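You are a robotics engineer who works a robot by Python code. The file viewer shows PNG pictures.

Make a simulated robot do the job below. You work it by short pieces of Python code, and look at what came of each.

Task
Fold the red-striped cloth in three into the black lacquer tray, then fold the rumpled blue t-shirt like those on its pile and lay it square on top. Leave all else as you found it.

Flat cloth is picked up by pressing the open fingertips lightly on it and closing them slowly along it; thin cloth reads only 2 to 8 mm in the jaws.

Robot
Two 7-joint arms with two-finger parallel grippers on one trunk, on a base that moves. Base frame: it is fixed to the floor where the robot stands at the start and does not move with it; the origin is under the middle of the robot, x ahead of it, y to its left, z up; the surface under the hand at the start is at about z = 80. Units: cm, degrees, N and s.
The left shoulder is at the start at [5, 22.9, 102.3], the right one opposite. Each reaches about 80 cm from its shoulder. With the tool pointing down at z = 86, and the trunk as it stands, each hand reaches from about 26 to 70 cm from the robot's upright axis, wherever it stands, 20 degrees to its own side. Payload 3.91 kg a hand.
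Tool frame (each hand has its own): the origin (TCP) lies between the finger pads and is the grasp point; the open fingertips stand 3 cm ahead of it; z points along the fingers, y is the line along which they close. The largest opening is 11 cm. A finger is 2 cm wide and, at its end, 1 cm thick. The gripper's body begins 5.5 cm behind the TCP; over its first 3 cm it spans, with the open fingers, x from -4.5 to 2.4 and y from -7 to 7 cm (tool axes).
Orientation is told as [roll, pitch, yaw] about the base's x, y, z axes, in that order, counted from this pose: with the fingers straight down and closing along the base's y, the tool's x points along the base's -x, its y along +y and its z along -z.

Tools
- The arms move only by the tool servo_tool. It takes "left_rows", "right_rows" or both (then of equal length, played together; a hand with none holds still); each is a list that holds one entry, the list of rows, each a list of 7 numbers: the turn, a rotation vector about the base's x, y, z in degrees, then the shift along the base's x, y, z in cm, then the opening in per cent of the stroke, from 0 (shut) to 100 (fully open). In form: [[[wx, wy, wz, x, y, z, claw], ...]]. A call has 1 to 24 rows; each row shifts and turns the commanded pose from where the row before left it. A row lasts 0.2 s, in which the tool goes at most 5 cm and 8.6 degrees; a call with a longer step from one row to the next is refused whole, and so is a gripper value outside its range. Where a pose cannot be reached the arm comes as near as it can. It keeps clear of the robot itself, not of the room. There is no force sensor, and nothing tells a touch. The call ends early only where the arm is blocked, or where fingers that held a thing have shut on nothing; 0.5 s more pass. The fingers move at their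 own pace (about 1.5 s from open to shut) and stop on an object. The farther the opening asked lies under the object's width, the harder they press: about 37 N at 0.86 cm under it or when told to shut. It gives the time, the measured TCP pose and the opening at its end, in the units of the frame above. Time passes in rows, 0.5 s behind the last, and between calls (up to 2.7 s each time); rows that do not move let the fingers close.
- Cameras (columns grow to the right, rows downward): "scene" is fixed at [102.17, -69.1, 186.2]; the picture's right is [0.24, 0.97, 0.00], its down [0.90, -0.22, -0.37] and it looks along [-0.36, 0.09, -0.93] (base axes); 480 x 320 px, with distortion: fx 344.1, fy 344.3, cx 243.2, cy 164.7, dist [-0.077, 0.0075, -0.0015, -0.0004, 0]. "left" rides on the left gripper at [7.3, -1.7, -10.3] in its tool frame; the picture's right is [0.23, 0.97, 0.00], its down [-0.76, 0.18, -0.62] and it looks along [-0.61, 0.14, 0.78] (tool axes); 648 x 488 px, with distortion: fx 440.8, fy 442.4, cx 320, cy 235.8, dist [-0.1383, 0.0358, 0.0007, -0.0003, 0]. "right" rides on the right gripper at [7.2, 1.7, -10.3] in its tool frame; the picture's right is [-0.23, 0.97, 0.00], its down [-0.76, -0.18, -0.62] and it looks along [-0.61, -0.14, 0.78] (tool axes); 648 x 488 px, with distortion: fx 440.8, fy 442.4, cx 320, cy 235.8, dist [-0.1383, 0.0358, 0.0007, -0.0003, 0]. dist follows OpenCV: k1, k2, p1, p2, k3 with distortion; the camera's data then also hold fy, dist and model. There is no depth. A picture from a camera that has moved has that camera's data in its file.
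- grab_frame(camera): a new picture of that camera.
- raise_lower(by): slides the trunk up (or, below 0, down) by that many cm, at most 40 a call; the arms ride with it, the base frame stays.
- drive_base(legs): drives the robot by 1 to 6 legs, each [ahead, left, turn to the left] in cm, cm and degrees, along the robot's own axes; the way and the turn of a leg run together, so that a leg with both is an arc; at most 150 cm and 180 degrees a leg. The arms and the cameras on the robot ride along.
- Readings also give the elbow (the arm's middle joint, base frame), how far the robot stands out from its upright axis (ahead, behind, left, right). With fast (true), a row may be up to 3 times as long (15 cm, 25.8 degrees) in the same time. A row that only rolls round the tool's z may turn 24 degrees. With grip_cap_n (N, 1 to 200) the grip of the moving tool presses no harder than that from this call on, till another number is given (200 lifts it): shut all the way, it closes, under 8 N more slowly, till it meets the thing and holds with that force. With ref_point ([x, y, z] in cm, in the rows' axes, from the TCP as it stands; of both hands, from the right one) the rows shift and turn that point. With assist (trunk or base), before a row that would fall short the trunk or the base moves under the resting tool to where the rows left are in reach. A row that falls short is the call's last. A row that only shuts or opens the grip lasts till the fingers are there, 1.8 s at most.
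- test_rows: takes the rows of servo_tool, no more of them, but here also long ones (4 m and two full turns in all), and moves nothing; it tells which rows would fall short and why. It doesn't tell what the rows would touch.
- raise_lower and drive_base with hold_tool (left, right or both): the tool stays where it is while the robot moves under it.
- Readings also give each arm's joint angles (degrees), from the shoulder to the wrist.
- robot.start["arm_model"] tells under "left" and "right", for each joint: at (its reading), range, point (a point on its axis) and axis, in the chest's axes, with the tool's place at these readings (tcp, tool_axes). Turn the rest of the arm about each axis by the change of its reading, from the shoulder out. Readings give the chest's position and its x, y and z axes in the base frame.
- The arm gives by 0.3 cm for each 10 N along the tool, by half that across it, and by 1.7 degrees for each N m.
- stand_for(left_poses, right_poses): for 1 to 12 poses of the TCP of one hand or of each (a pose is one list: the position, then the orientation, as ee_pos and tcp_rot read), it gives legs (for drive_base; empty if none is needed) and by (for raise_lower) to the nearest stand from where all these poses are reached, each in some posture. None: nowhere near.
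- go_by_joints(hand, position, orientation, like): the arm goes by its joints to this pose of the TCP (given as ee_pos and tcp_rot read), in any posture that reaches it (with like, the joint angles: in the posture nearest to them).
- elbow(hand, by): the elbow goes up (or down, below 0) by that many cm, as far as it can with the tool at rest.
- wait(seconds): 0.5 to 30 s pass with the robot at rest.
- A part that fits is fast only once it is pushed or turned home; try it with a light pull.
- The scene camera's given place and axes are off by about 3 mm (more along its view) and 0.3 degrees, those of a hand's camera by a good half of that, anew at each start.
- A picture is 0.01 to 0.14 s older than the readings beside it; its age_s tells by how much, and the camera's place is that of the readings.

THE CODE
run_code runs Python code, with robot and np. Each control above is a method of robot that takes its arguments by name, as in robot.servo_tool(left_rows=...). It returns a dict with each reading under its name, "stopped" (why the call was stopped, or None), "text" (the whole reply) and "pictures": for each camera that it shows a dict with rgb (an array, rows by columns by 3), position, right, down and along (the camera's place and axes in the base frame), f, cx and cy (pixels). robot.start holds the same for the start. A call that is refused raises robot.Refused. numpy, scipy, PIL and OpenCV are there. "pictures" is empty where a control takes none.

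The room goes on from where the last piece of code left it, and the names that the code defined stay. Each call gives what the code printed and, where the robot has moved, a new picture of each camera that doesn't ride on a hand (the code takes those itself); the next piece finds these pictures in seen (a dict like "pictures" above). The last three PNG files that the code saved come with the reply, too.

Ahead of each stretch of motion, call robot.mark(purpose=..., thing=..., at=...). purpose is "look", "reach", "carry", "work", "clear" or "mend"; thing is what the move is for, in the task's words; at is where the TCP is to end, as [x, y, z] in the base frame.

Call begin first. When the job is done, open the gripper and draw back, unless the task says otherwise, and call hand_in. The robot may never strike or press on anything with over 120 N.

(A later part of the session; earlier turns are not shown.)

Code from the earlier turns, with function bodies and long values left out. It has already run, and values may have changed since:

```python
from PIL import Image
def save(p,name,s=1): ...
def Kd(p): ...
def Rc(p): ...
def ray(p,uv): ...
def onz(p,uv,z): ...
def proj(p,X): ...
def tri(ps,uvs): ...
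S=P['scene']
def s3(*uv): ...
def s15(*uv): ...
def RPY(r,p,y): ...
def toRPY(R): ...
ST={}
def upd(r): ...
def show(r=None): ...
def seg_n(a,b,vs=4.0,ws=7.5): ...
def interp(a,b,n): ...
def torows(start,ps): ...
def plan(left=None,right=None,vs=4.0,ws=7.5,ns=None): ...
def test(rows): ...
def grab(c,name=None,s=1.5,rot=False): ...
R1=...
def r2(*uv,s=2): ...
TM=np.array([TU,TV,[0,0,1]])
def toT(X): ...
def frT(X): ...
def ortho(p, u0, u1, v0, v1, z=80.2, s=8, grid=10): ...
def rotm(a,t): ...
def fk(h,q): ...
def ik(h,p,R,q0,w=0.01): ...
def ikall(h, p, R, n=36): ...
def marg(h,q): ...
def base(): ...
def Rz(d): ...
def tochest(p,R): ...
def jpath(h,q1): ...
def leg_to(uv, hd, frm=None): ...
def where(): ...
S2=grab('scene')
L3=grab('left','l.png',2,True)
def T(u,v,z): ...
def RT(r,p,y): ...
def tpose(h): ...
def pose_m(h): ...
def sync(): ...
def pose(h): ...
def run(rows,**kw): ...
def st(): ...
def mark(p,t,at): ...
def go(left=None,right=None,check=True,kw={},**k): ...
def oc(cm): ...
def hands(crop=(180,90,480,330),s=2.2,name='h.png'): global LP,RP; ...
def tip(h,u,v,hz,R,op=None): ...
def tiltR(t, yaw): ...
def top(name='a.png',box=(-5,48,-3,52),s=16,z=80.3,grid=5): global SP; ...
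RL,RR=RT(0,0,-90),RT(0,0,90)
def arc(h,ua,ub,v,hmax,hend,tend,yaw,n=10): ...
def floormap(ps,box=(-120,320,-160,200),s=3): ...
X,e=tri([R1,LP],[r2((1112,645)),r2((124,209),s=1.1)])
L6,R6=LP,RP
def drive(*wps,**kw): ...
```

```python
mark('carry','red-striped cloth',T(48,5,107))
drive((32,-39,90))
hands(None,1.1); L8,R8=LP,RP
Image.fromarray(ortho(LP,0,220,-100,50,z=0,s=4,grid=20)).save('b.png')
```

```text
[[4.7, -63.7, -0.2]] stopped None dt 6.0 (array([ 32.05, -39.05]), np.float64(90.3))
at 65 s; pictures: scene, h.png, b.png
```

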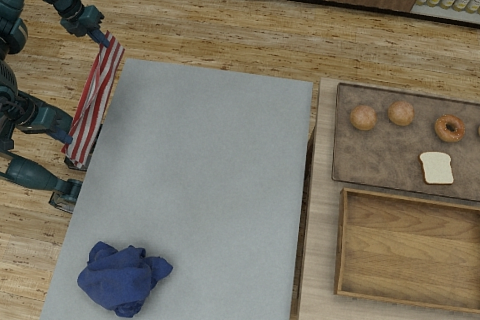

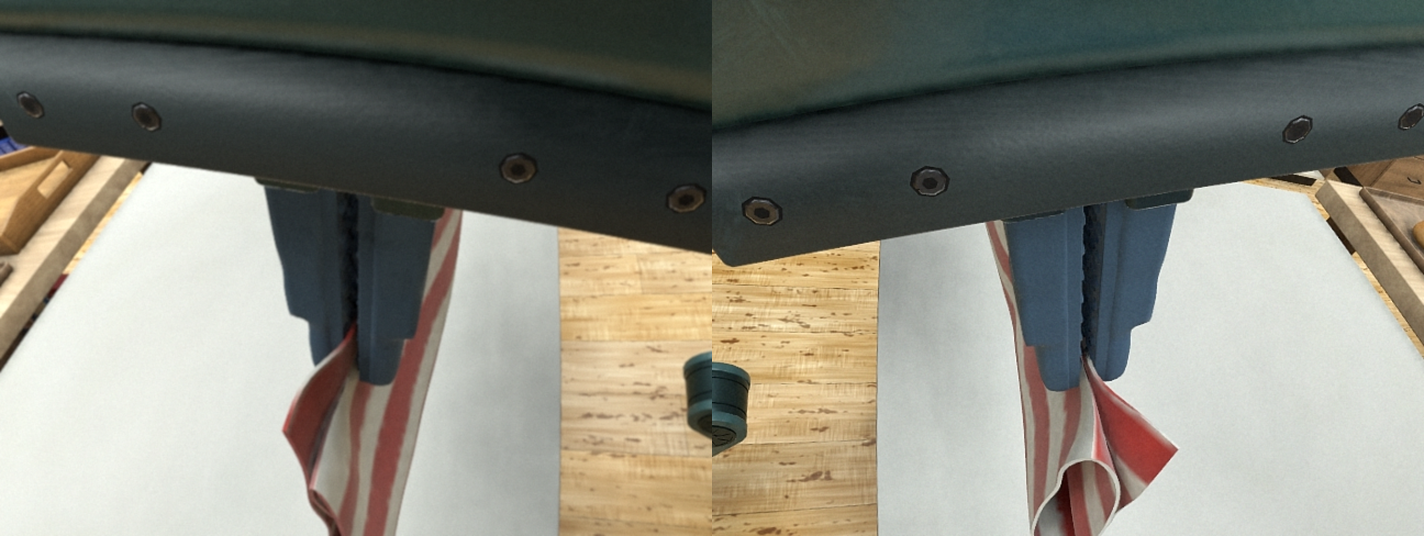

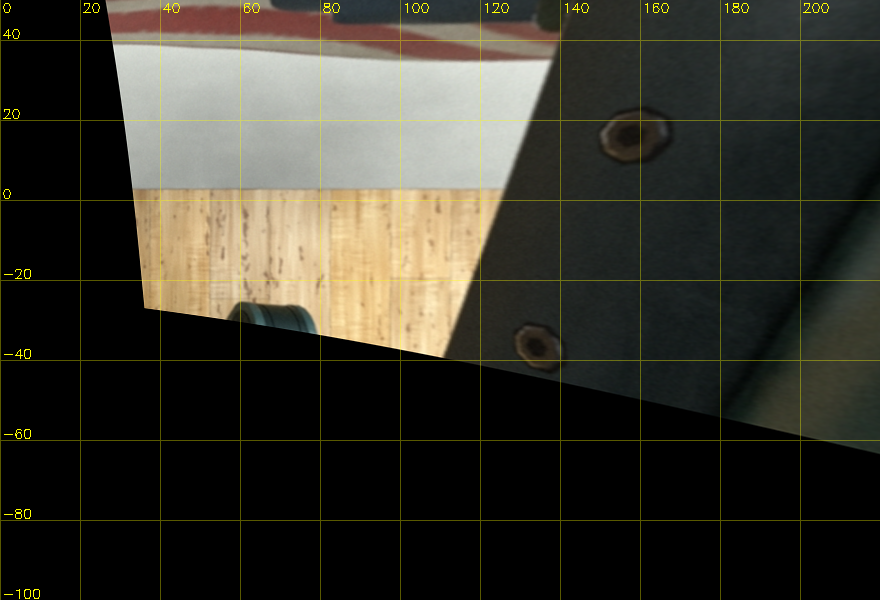

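```python
mark('carry','red-striped cloth',T(122,-15,107))
drive((80,-42,52))
hands(None,1.1); L9,R9=LP,RP
Image.fromarray(ortho(LP,60,300,-130,70,z=0,s=4,grid=20)).save('b.png')
```

```text
[[12.9, -47.2, -38.3]] stopped None dt 4.8 (array([ 79.7 , -41.79]), np.float64(52.8))
at 70 s; pictures: scene, h.png, b.png
```

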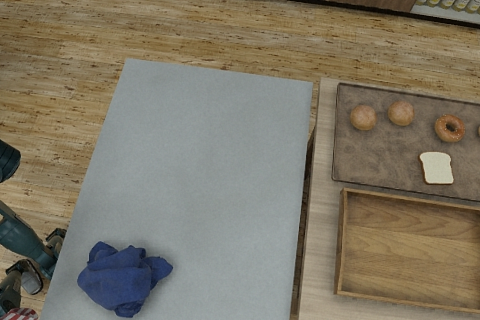

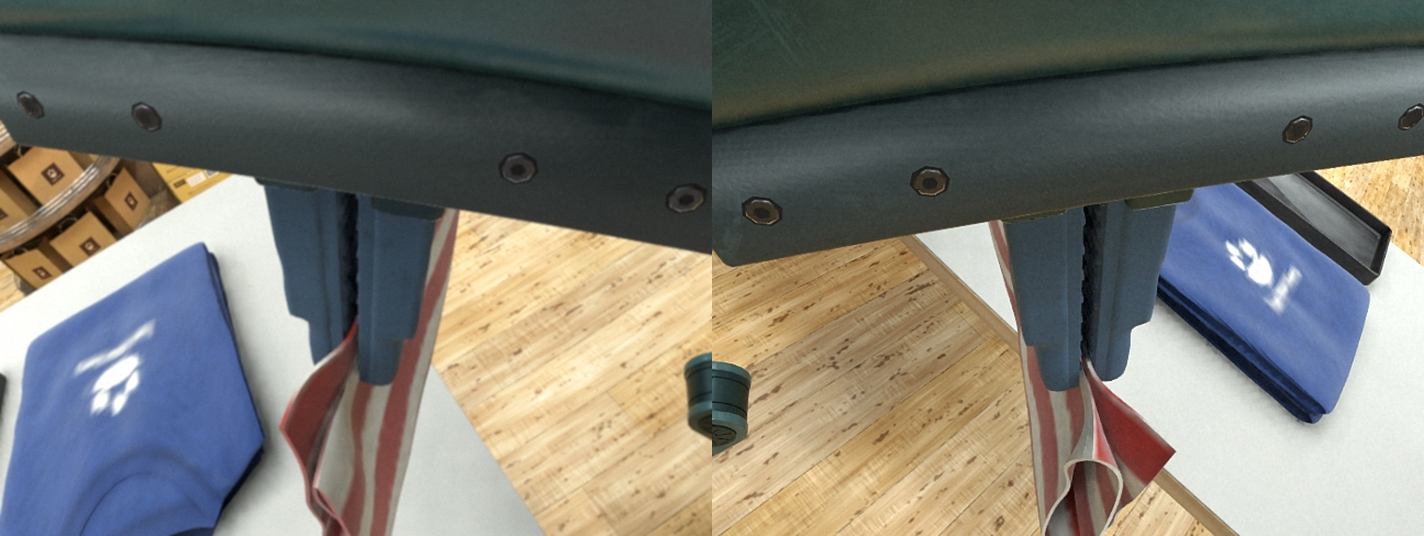

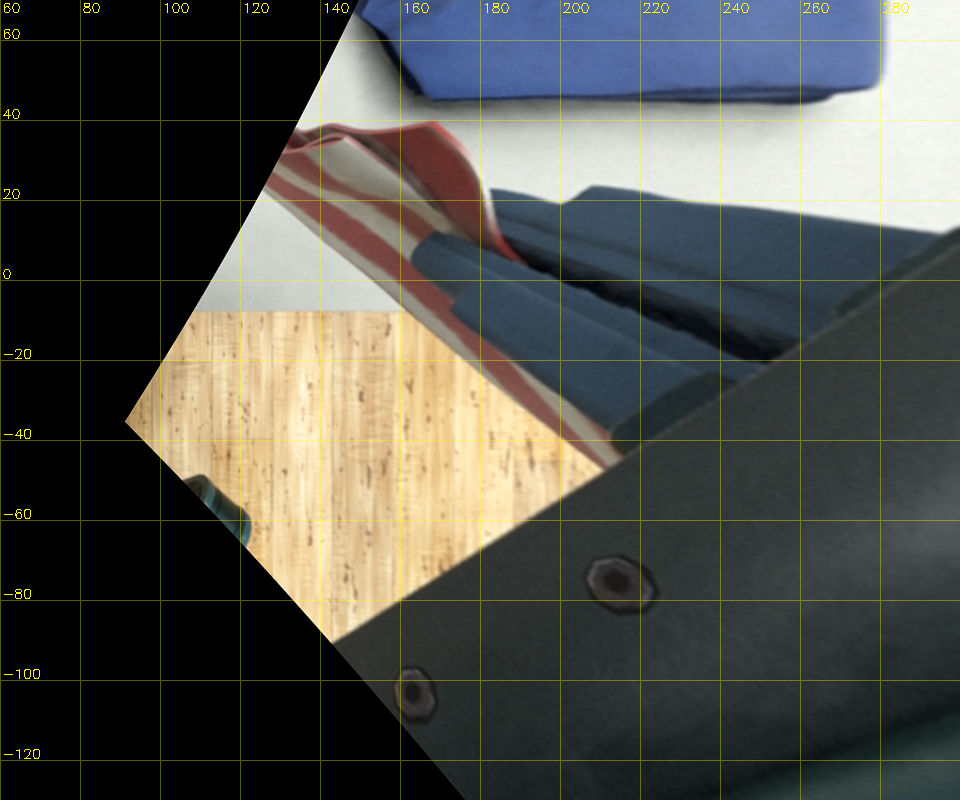

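```python
mark('carry','red-striped cloth',T(174,8,107))
drive((162,-38,97))
hands(None,1.1); L10,R10=LP,RP
Image.fromarray(np.hstack([ortho(LP,120,300,-100,140,z=0,s=3,grid=20),ortho(RP,90,170,-5,75,z=83,s=9,grid=10)])).save('b.png')
```

```text
[[25.7, -80.5, 44.2]] stopped None dt 7.5 (array([163.07, -38.42]), np.float64(97.3))
at 78 s; pictures: scene, h.png, b.png
```

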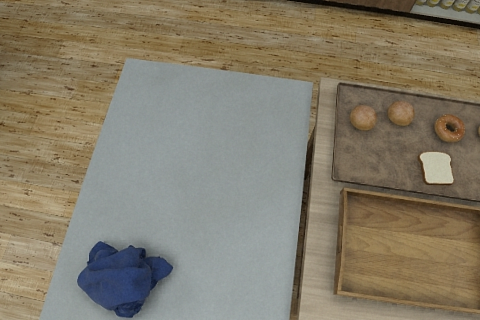

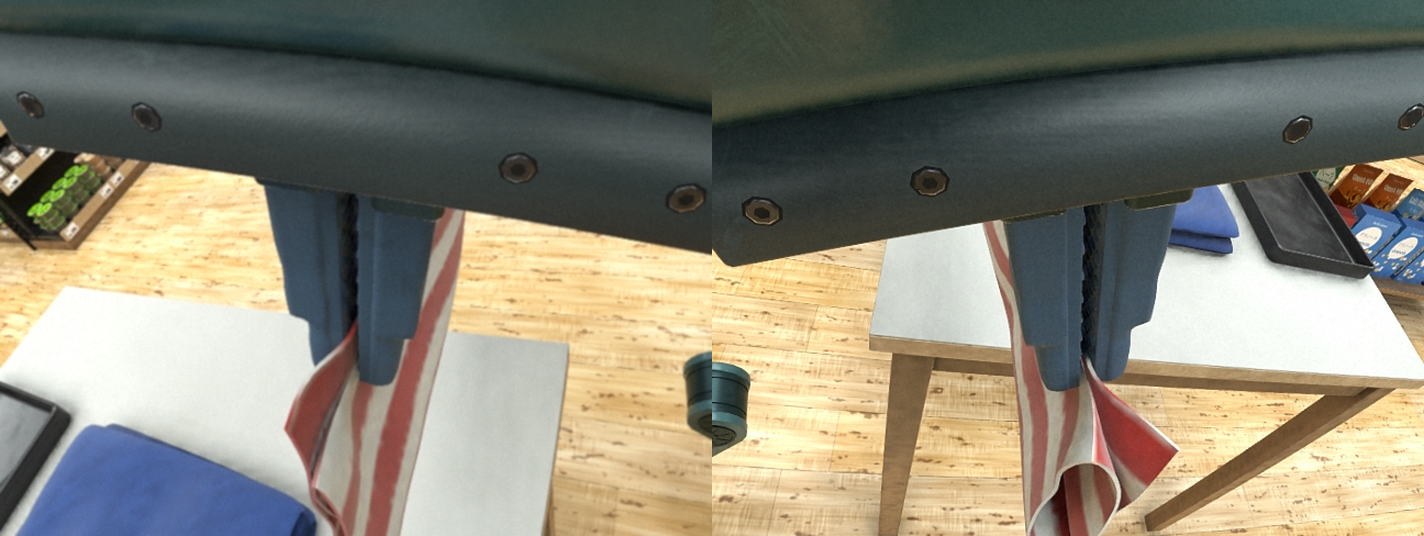

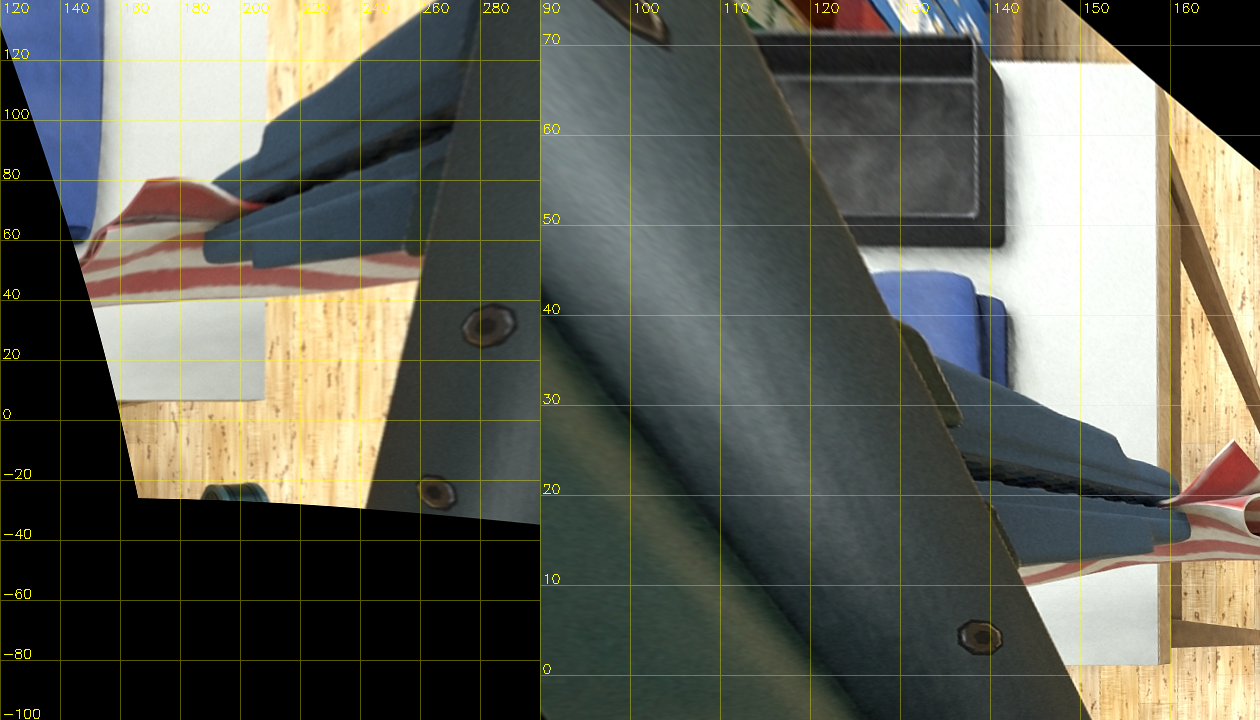

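```python
mark('carry','red-striped cloth',T(166,15,107))
drive((196,-17,150))
hands(None,1.1); L11,R11=LP,RP
Image.fromarray(np.hstack([ortho(LP,100,300,-40,200,z=0,s=3,grid=20),ortho(RP,90,170,-5,75,z=83,s=9,grid=10)])).save('b.png')
```

```text
[[-0.4, -40.7, 52.7]] stopped None dt 4.1 (array([196.53, -17.4 ]), np.float64(148.7))
at 82 s; pictures: scene, h.png, b.png
```

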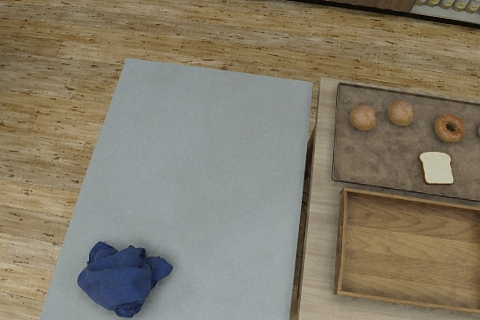

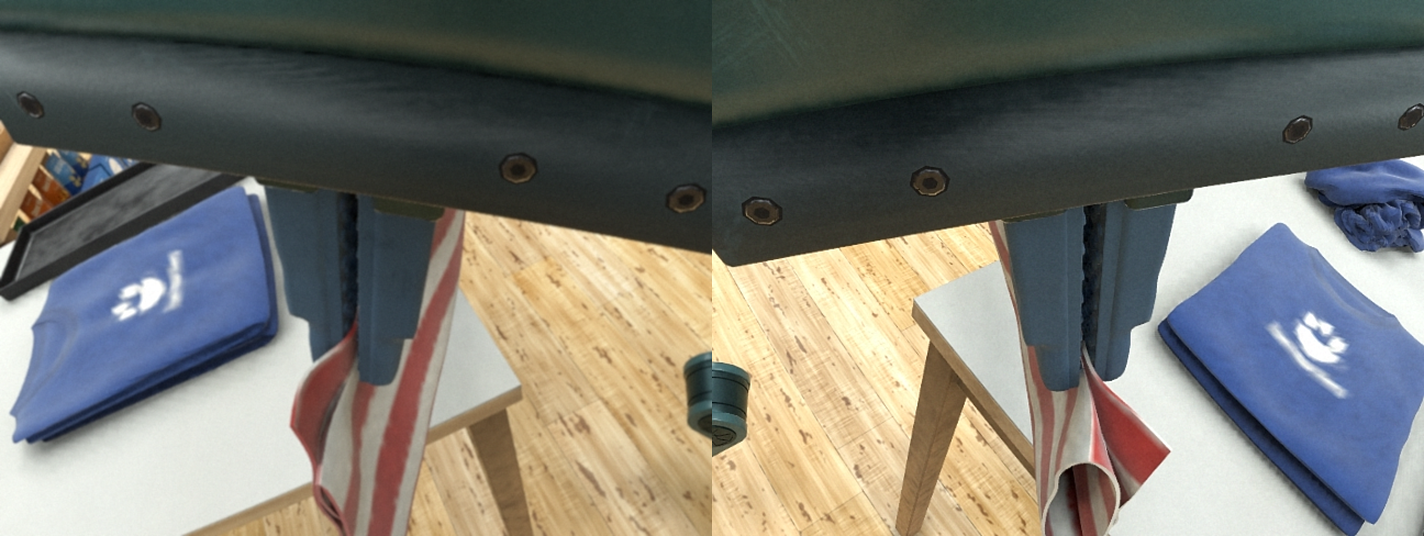

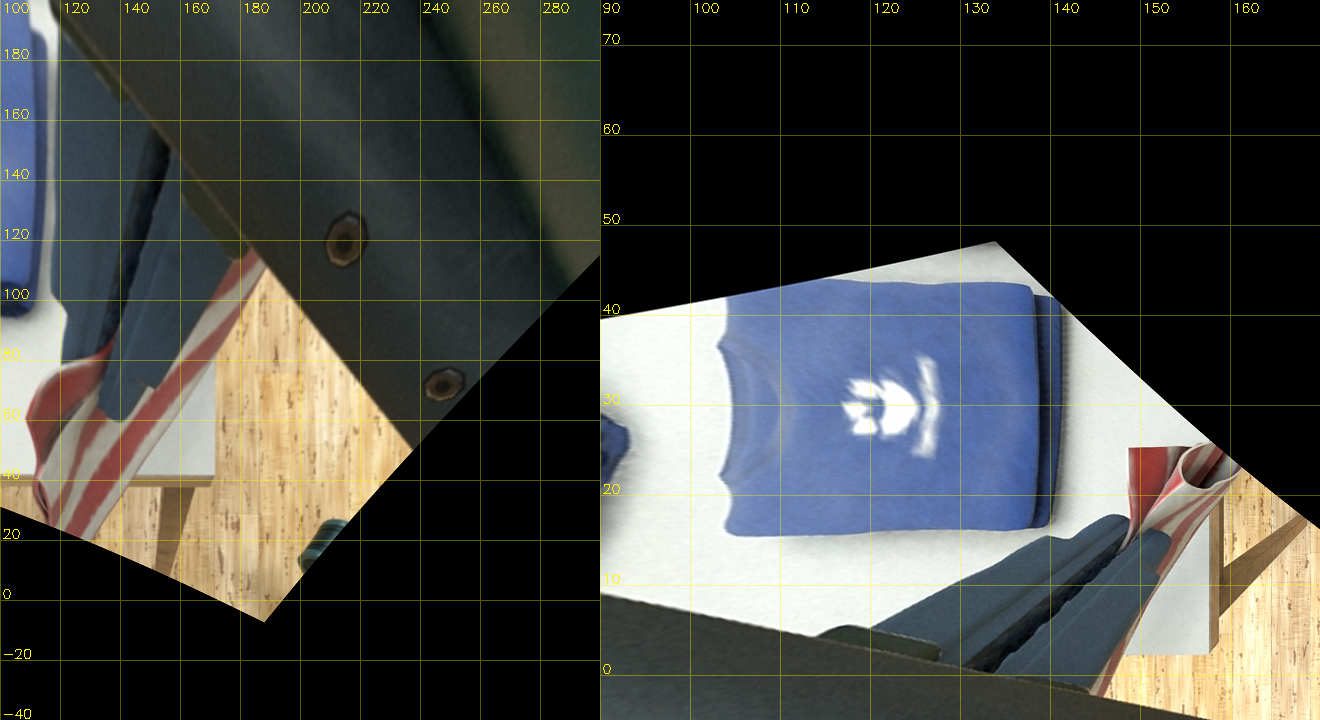

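```python
mark('carry','red-striped cloth',T(150,80,107))
drive((200,30,175),(198,85,210))
hands(None,1.1); L12,R12=LP,RP
Image.fromarray(np.hstack([ortho(LP,60,260,0,240,z=0,s=3,grid=20),ortho(RP,90,170,-5,75,z=83,s=9,grid=10)])).save('b.png')
```

```text
[[11.6, -46.5, 26.3], [-10.1, -55.0, 35.0]] stopped None dt 9.5 (array([198.48,  85.  ]), np.float64(-150.6))
at 91 s; pictures: scene, h.png, b.png
```

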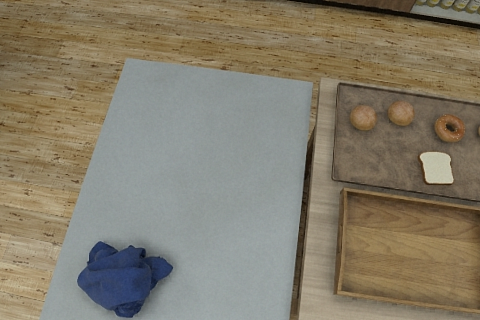

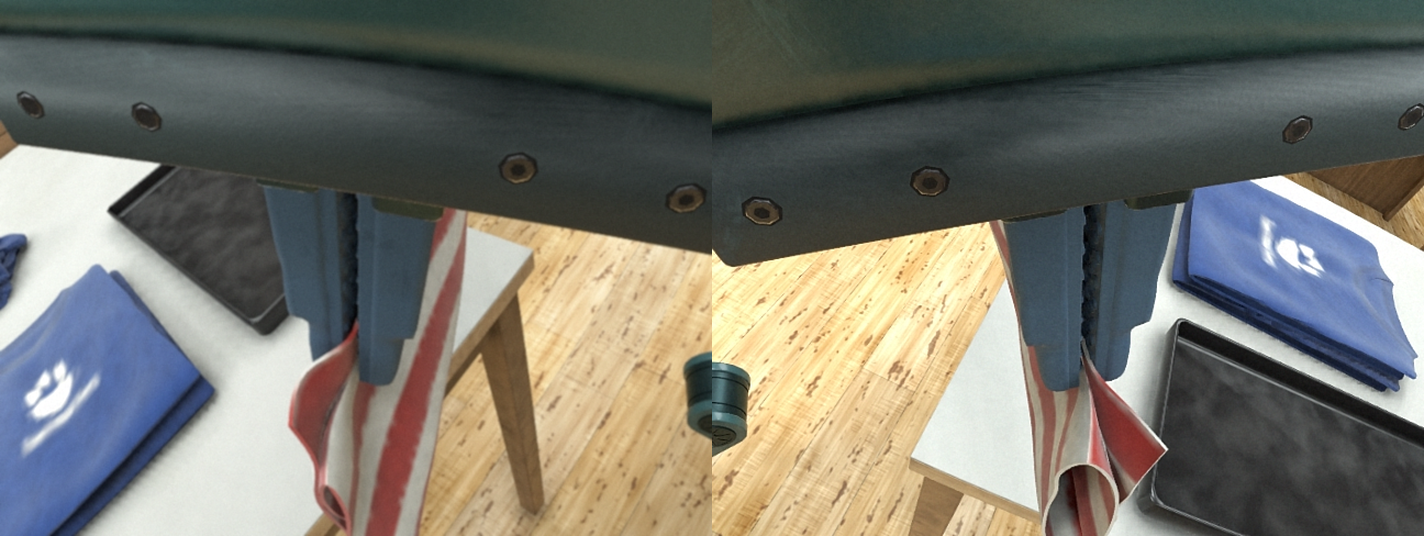

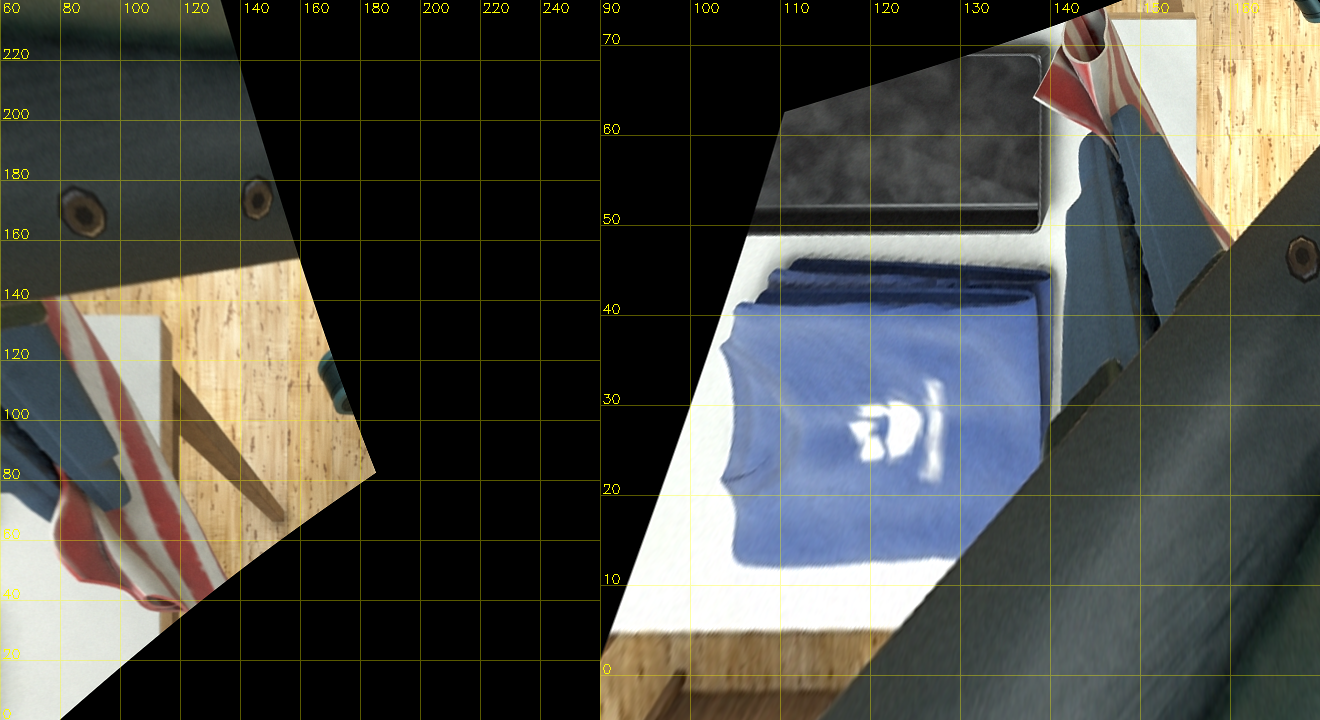

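```python
mark('carry','red-striped cloth',T(132,66,107))
drive((150,111,270))
hands(None,1.1); L13,R13=LP,RP
Image.fromarray(np.hstack([ortho(LP,40,200,0,200,z=0,s=3,grid=20),ortho(LP,85,165,-5,80,z=83,s=600/85,grid=10)[:600]])).save('b.png')
```

```text
[[2.1, -57.6, 60.6]] stopped None dt 5.5 (array([150.02, 110.52]), np.float64(-90.1))
at 97 s; pictures: scene, h.png, b.png
```

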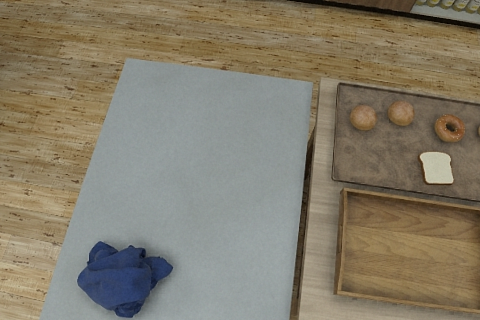

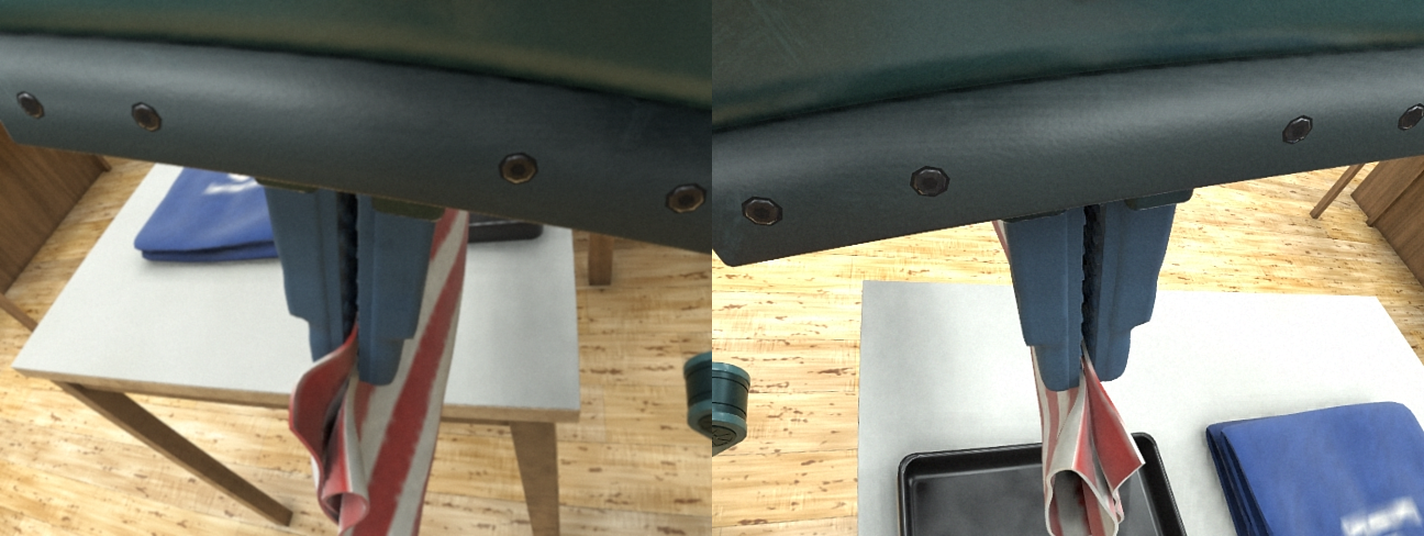

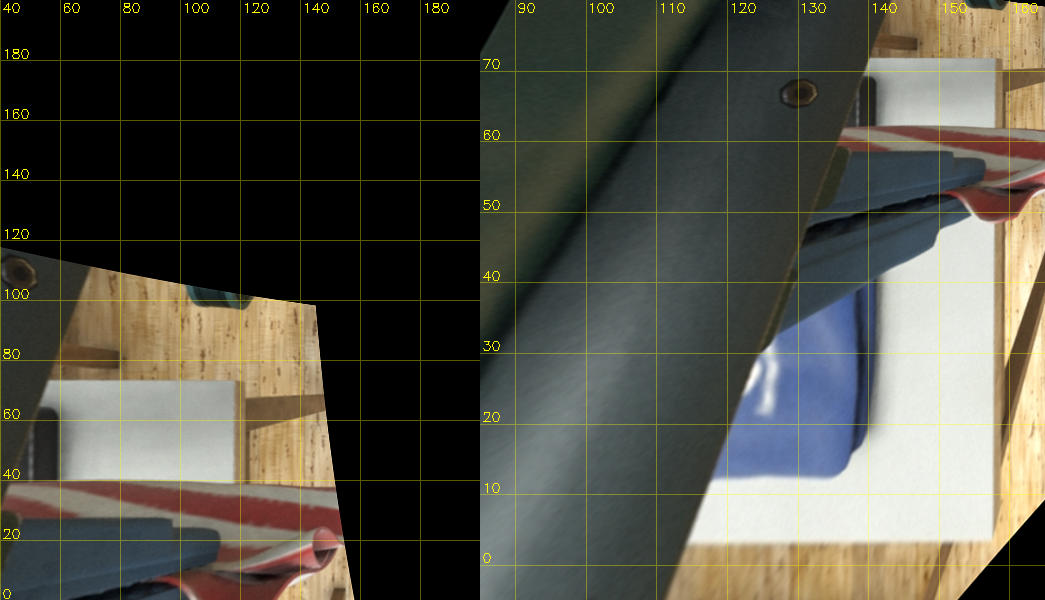

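```python
def hl(u,v): return r2((u,v),s=1.1)
def hr(u,v): return r2((u-712,v),s=1.1)
# table corners
print('corner 160,0',[toT(onz(p,uv,80))[0,:2] for p,uv in((L10,hl(569,344)),(R10,hr(869,335)),(L11,hl(522,386)),(R11,hr(913,298)),(L13,hl(13,367)),(R13,hr(1375,297)))])
print('corner 160,72',[toT(onz(p,uv,80))[0,:2] for p,uv in((L10,hl(65,287)),(L12,hl(533,250)),(R12,hr(910,458)),(L13,hl(580,410)),(R13,hr(863,281)))])
for nm,ps,uv in(('far-front',[R12,R13,R10,L12],[hr(1179,319),hr(1148,434),hr(1272,247),hl(252,323)]),('far-back',[R12,R13,R10,R1],[hr(1152,503),hr(902,456),hr(1373,266),r2((501,608))]),('near-front',[L12,L11,R1],[hl(108,208),hl(2,285),r2((656,717))])):
    X,e=tri(ps,uv); print(nm,toT(X),e)
for z in (83.5,):
    print(toT(onz(R1,r2((493,750),(657,718)),z)))
print('wood corner',toT(tri([R1,S],[r2((441,790)),s3((897,958))])[0]))
```

```text
corner 160,0 [array([157.34,   0.42]), array([156.71,   0.93]), array([156.82,   0.65]), array([156.09,   0.44]), array([156.02,  -1.72]), array([157.44,  -1.08])]
corner 160,72 [array([157.6 ,  74.62]), array([156.31,  72.62]), array([156.48,  71.85]), array([156.52,  71.85]), array([156.95,  71.57])]
far-front [138.85  49.73  83.37] [0.14, 0.5, 0.55, 0.44]
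far-back [139.09  68.99  83.97] [0.49, 0.16, 0.19, 0.32]
near-front [93.82 49.95 84.36] [0.52, 0.96, 1.29]
[[92.83 68.53 83.5 ]
 [93.24 48.94 83.5 ]]
wood corner [81.31 73.4  86.18]
at 97 s; pictures: none, as the robot has not moved
```

```python
mark('carry','red-striped cloth',T(99.5,60,100))
drive((124,107,270)); st()
def tR(t,hd,yaw): # t>0: fingers point back to the robot; hd: robot heading in table axes
    return TM.T@Rz(hd)@rotm([0,1,0],np.radians(t))@RPY(0,0,yaw)
go(left=[tip('left',132.0,59,14.5,tR(-8,270,-90))],right=[tip('right',99.6,59,14.5,tR(-8,270,90))],vs=2.5)
hands(None,1.1); L14,R14=LP,RP
```

```text
[[3.5, -26.0, 0.1]] stopped None dt 3.2 (array([124.25, 107.22]), np.float64(-90.1))
left T [140.99  62.59 107.33] [  20.     0.2 -179.9] open 0.26 cmd-meas [0. 0. 0.] q [ 138.   41. -108.  104.  111.  -87.  -31.]
right T [108.64  62.54 106.84] [-19.8   0.2   0. ] open 0.26 cmd-meas [0. 0. 0.] q [126.  40. -92. 104. 104. -95. -26.]
t 100.0 base (array([124.25, 107.22]), np.float64(-90.1)) chest z 102.3
6 rows: every row is in reach
left T [131.95  59.46  97.93] [  8.4   0.1 179.8] open 0.26 cmd-meas [ 0.05 -0.04  0.04] q [ 124.   24. -109.   93.  114.  -82.  -27.]
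right T [99.58 59.42 97.51] [-8.3  0.1 -0.2] open 0.26 cmd-meas [ 0.02 -0.   -0.04] q [116.  50. -98. 100. 102. -94. -41.]
t 101.9 base (array([124.23, 107.21]), np.float64(-90.1)) chest z 102.24
at 102 s; pictures: scene, h.png
```

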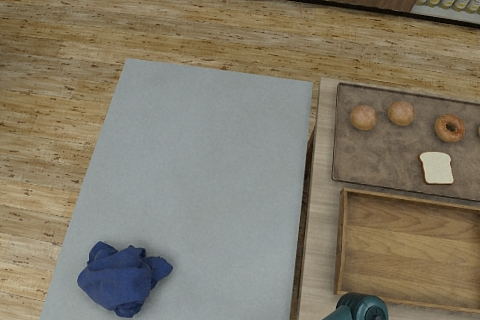

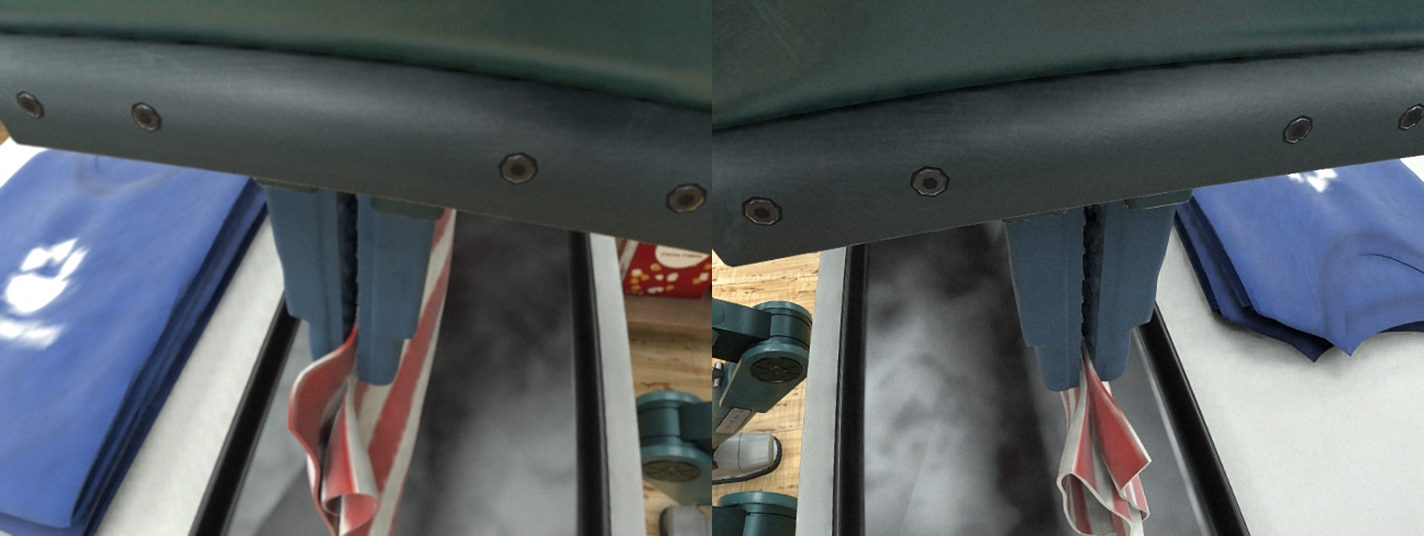

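```python
def crop(p,box,s,rot=True,gam=0.6,grid=10):
    im=Image.fromarray(p['rgb'])
    if rot: im=im.rotate(180)
    im=np.array(im.crop(box).resize((int((box[2]-box[0])*s),int((box[3]-box[1])*s)),Image.BICUBIC))
    im=(255*(im/255.)**gam).astype('u1')
    return im
ims=[np.vstack([ortho(p,84,104,44,74,z=z,s=14,grid=5) for z in(83.7,80.0)]) for p in(L12,L11,R6,R1,R10)]
Image.fromarray((255*(np.hstack(ims)/255.)**.6).astype('u1')).save('a.png')
ims=[np.vstack([ortho(p,128,148,44,74,z=z,s=14,grid=5) for z in(83.7,80.0)]) for p in(R12,R13,L13,L10,R10)]
Image.fromarray((255*(np.hstack(ims)/255.)**.6).astype('u1')).save('b.png')
Image.fromarray((255*(np.vstack([ortho(p,90,142,44,74,z=83.7,s=14,grid=5) for p in(L14,R14)])/255.)**.6).astype('u1')).save('c.png')
for p in(L12,L11,R6,R1,R10,R12,R13,L13,L10): print(toT(p['position']))
```

```text
[176.06  44.28 116.52]
[150.13 -17.89 116.51]
[  7.9    2.41 116.  ]
[ -0.76  55.23 133.73]
[180.63   3.51 116.  ]
[152.97  85.07 116.  ]
[127.27  71.37 115.99]
[174.04  71.22 116.49]
[134.22  -2.54 116.51]
at 102 s; pictures: a.png, b.png, c.png
```

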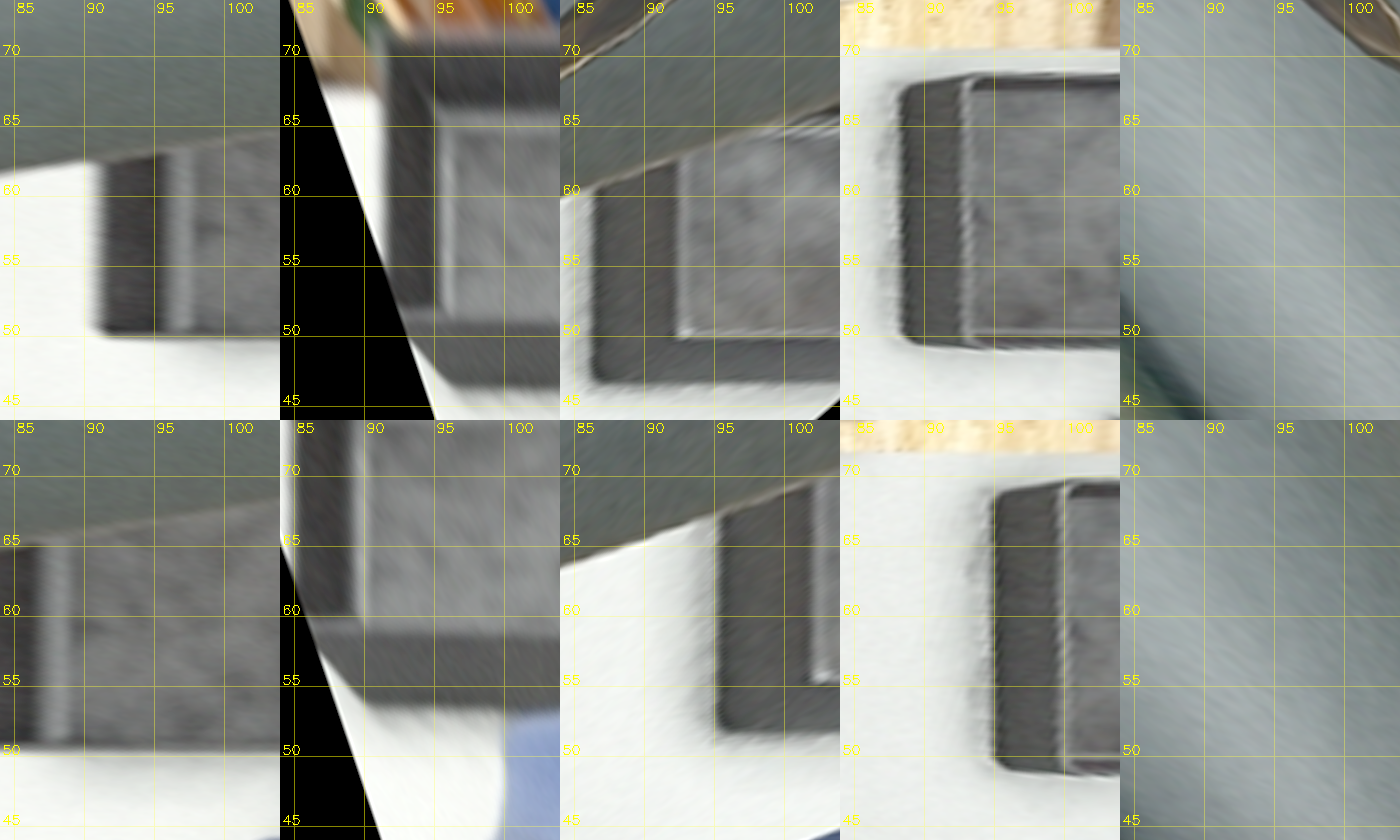

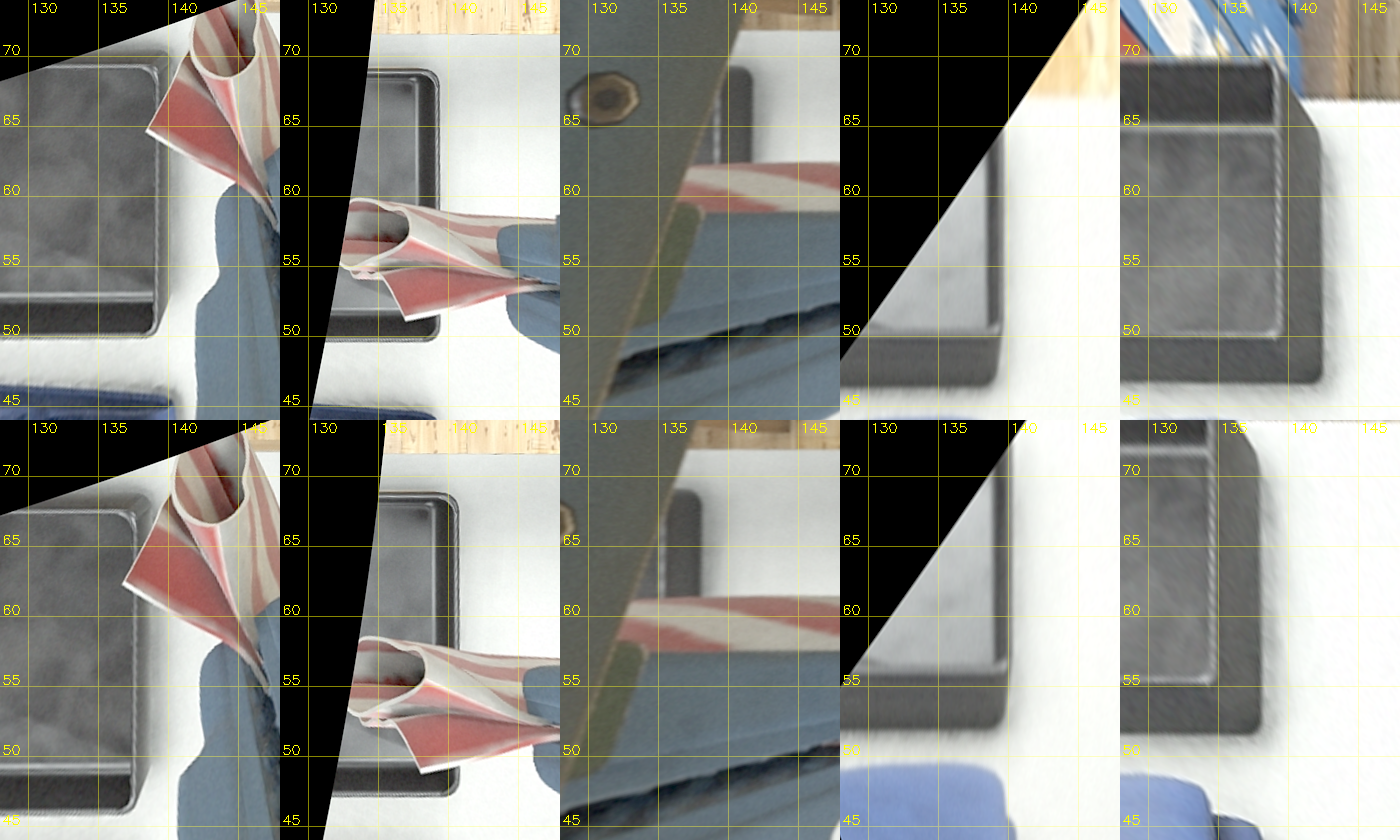

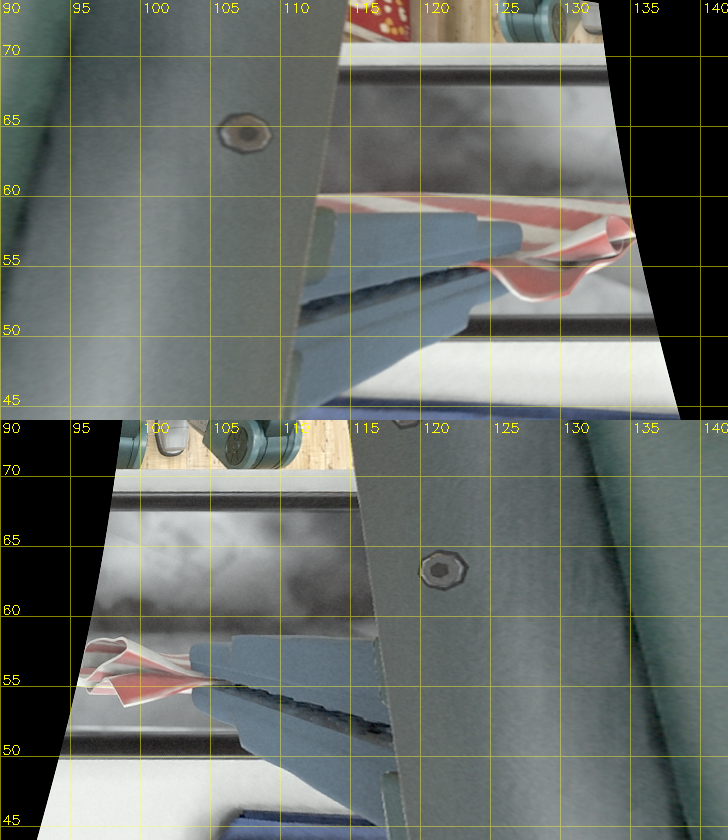

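```python
ZT={'left':80.6,'right':80.0}
path=[(54.5,11.5,-12),(53.3,8.6,-16),(54.0,7.2,-18),(56,5.8,-20),(58.3,4.3,-22),(60.2,3.0,-24),(61.3,2.2,-25)]
mark('carry','red-striped cloth',T(99.4,62.5,85))
go(left=[tip('left',131.85,v,z,tR(t,270,-90)) for v,z,t in path],right=[tip('right',99.4,v,z,tR(t,270,90)) for v,z,t in path],vs=2.0,ns=[2,2,1,2,2,2,2])
hands(None,1.1)
```

```text
14 rows: every row is in reach
left T [131.73  62.54  85.52] [  25.1    0.  -179.9] open 0.26 cmd-meas [ 0.12  0.03 -0.  ] q [ 120.   24. -122.  118.   80.  -62.    5.]
right T [99.43 62.61 84.93] [-24.8   0.    0. ] open 0.26 cmd-meas [-0.03 -0.04 -0.01] q [ 103.   63. -105.  125.   70.  -72.  -24.]
t 105.4 base (array([124.22, 107.21]), np.float64(-90.1)) chest z 102.31
at 106 s; pictures: scene, h.png
```

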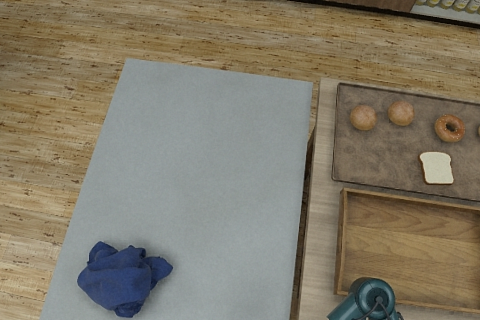

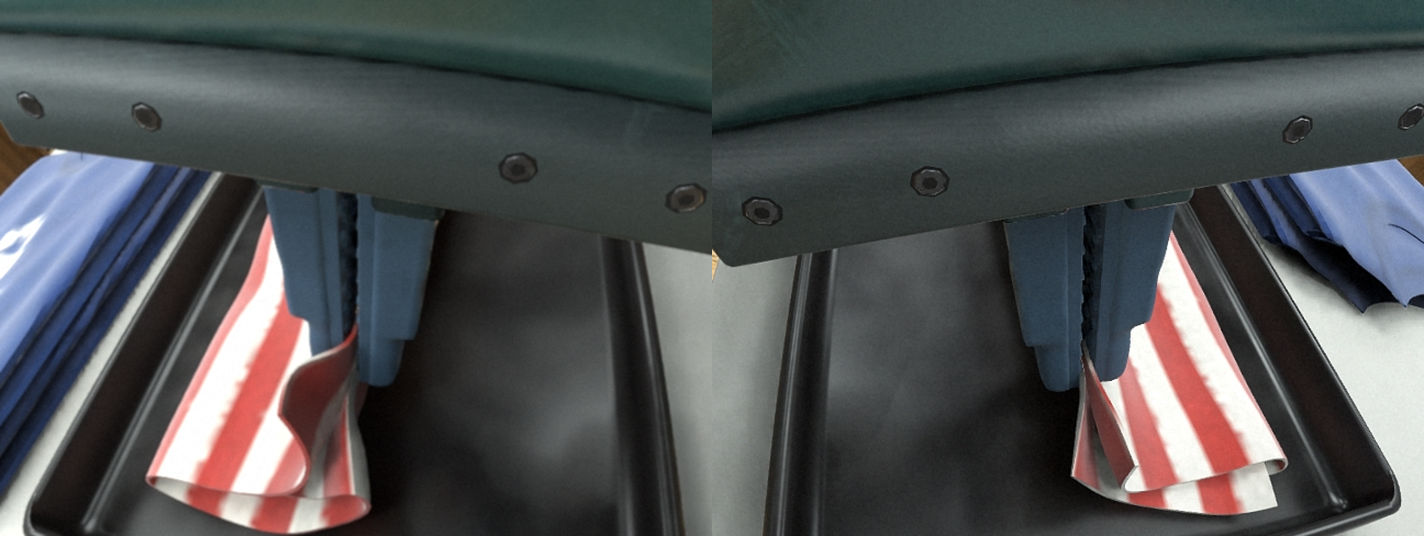

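```python
mark('clear','red-striped cloth',T(99.4,64,97))
path=[(61.8,2.3,-22,2.0),(63.3,2.1,-12,2.0),(64.5,2.0,-4,2.0),(64.5,6,0,2.5),(62,12,0,6)]
go(left=[tip('left',131.85,v,z,tR(t,270,-90),oc(o)) for v,z,t,o in path],right=[tip('right',99.4,v,z,tR(t,270,90),oc(o)) for v,z,t,o in path],vs=3.0,ns=[3,2,2,2,2])
hands(None,1.1)
Image.fromarray((255*(np.vstack([ortho(p,90,142,44,74,z=82,s=16,grid=5) for p in(LP,RP)])/255.)**.8).astype('u1')).save('c.png')
```

```text
12 rows: every row is in reach
left T [131.76  62.    95.61] [  0.   0. 180.] open 6.03 cmd-meas [ 0.09  0.   -0.01] q [ 122.   24. -110.   94.  119.  -83.  -27.]
right T [99.44 62.03 95.05] [ 0.  -0.1 -0. ] open 5.97 cmd-meas [-0.04 -0.03 -0.05] q [ 114.   51. -100.  101.  106.  -96.  -41.]
t 108.4 base (array([124.22, 107.21]), np.float64(-90.1)) chest z 102.31
at 108 s; pictures: scene, h.png, c.png
```

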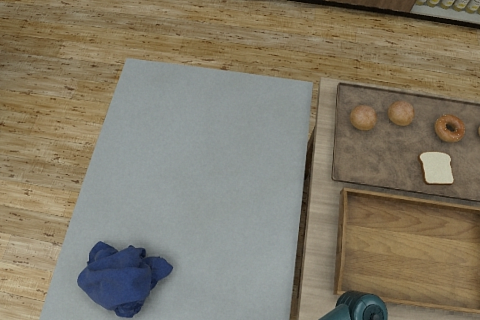

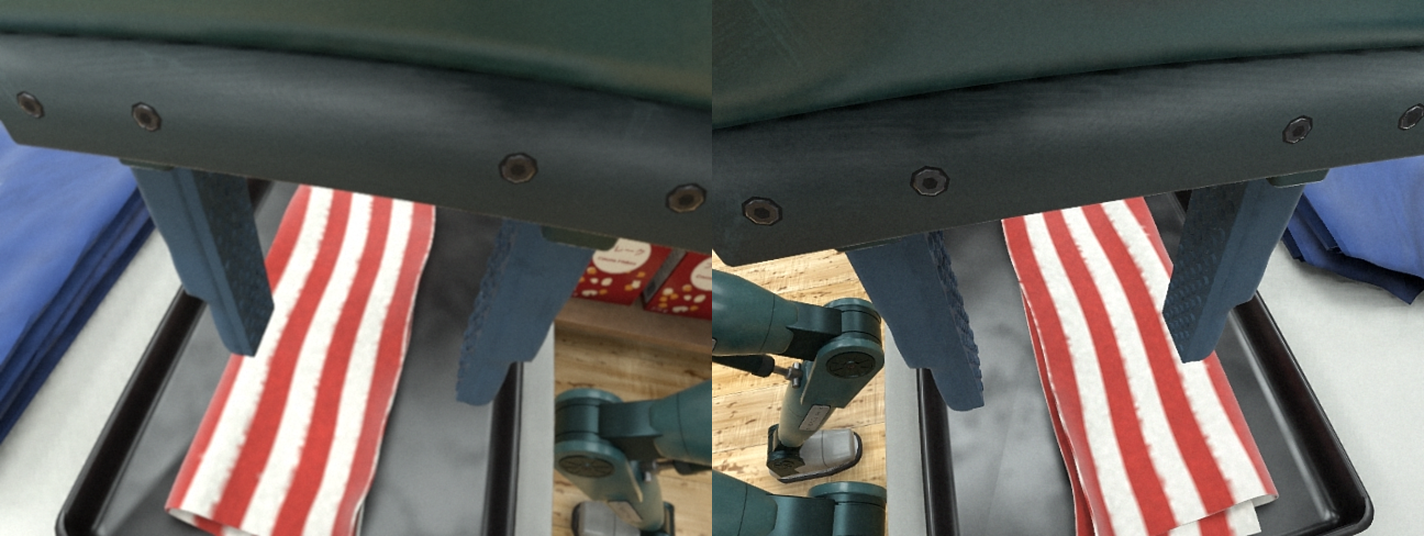

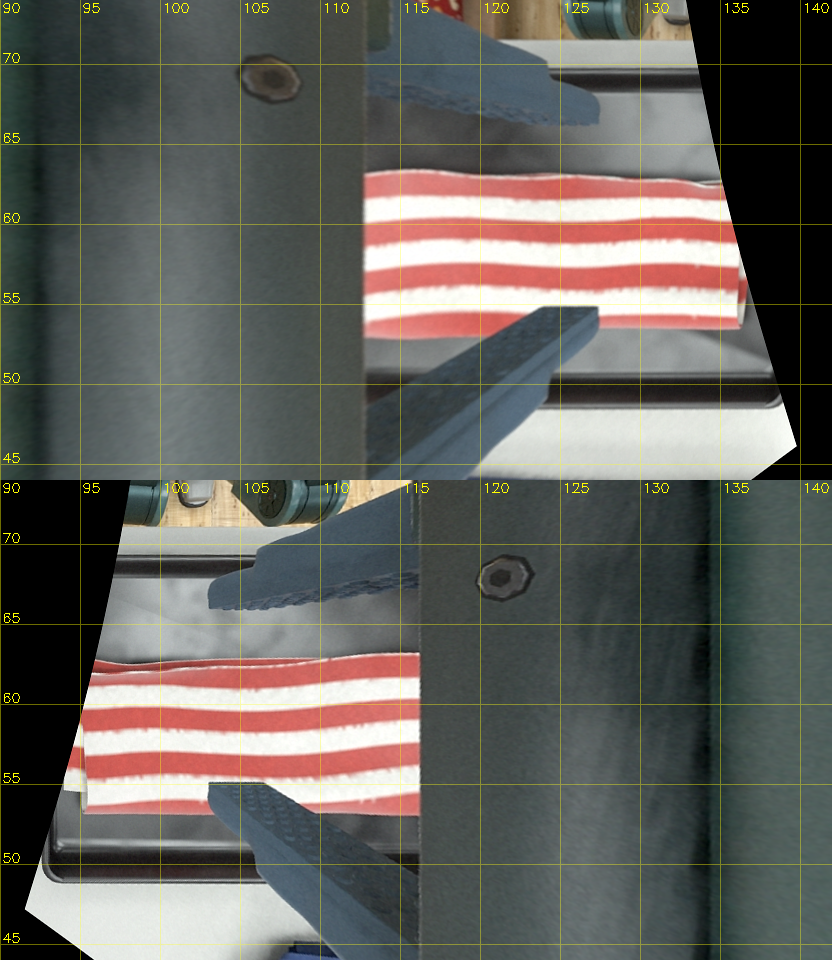

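```python
a=crop(R14,(410,130,648,350),3.2,gam=.55); b=crop(L14,(0,120,260,488),1.92,gam=.55)
Image.fromarray(np.hstack([a[:700],b[:700]])).save('a.png')
a=crop(R9,(390,160,620,400),3,gam=.55); b=crop(L11,(0,160,270,410),2.88,gam=.55)
Image.fromarray(np.hstack([a[:715],b[:715]])).save('b.png')
ims=[ortho(p,98,144,8,50,z=85,s=10,grid=5) for p in(L9,R9,L11,R11,L12,R12)]
Image.fromarray(np.vstack([np.hstack(ims[:3]),np.hstack(ims[3:])])).save('c.png')
```

```text
at 108 s; pictures: a.png, b.png, c.png
```

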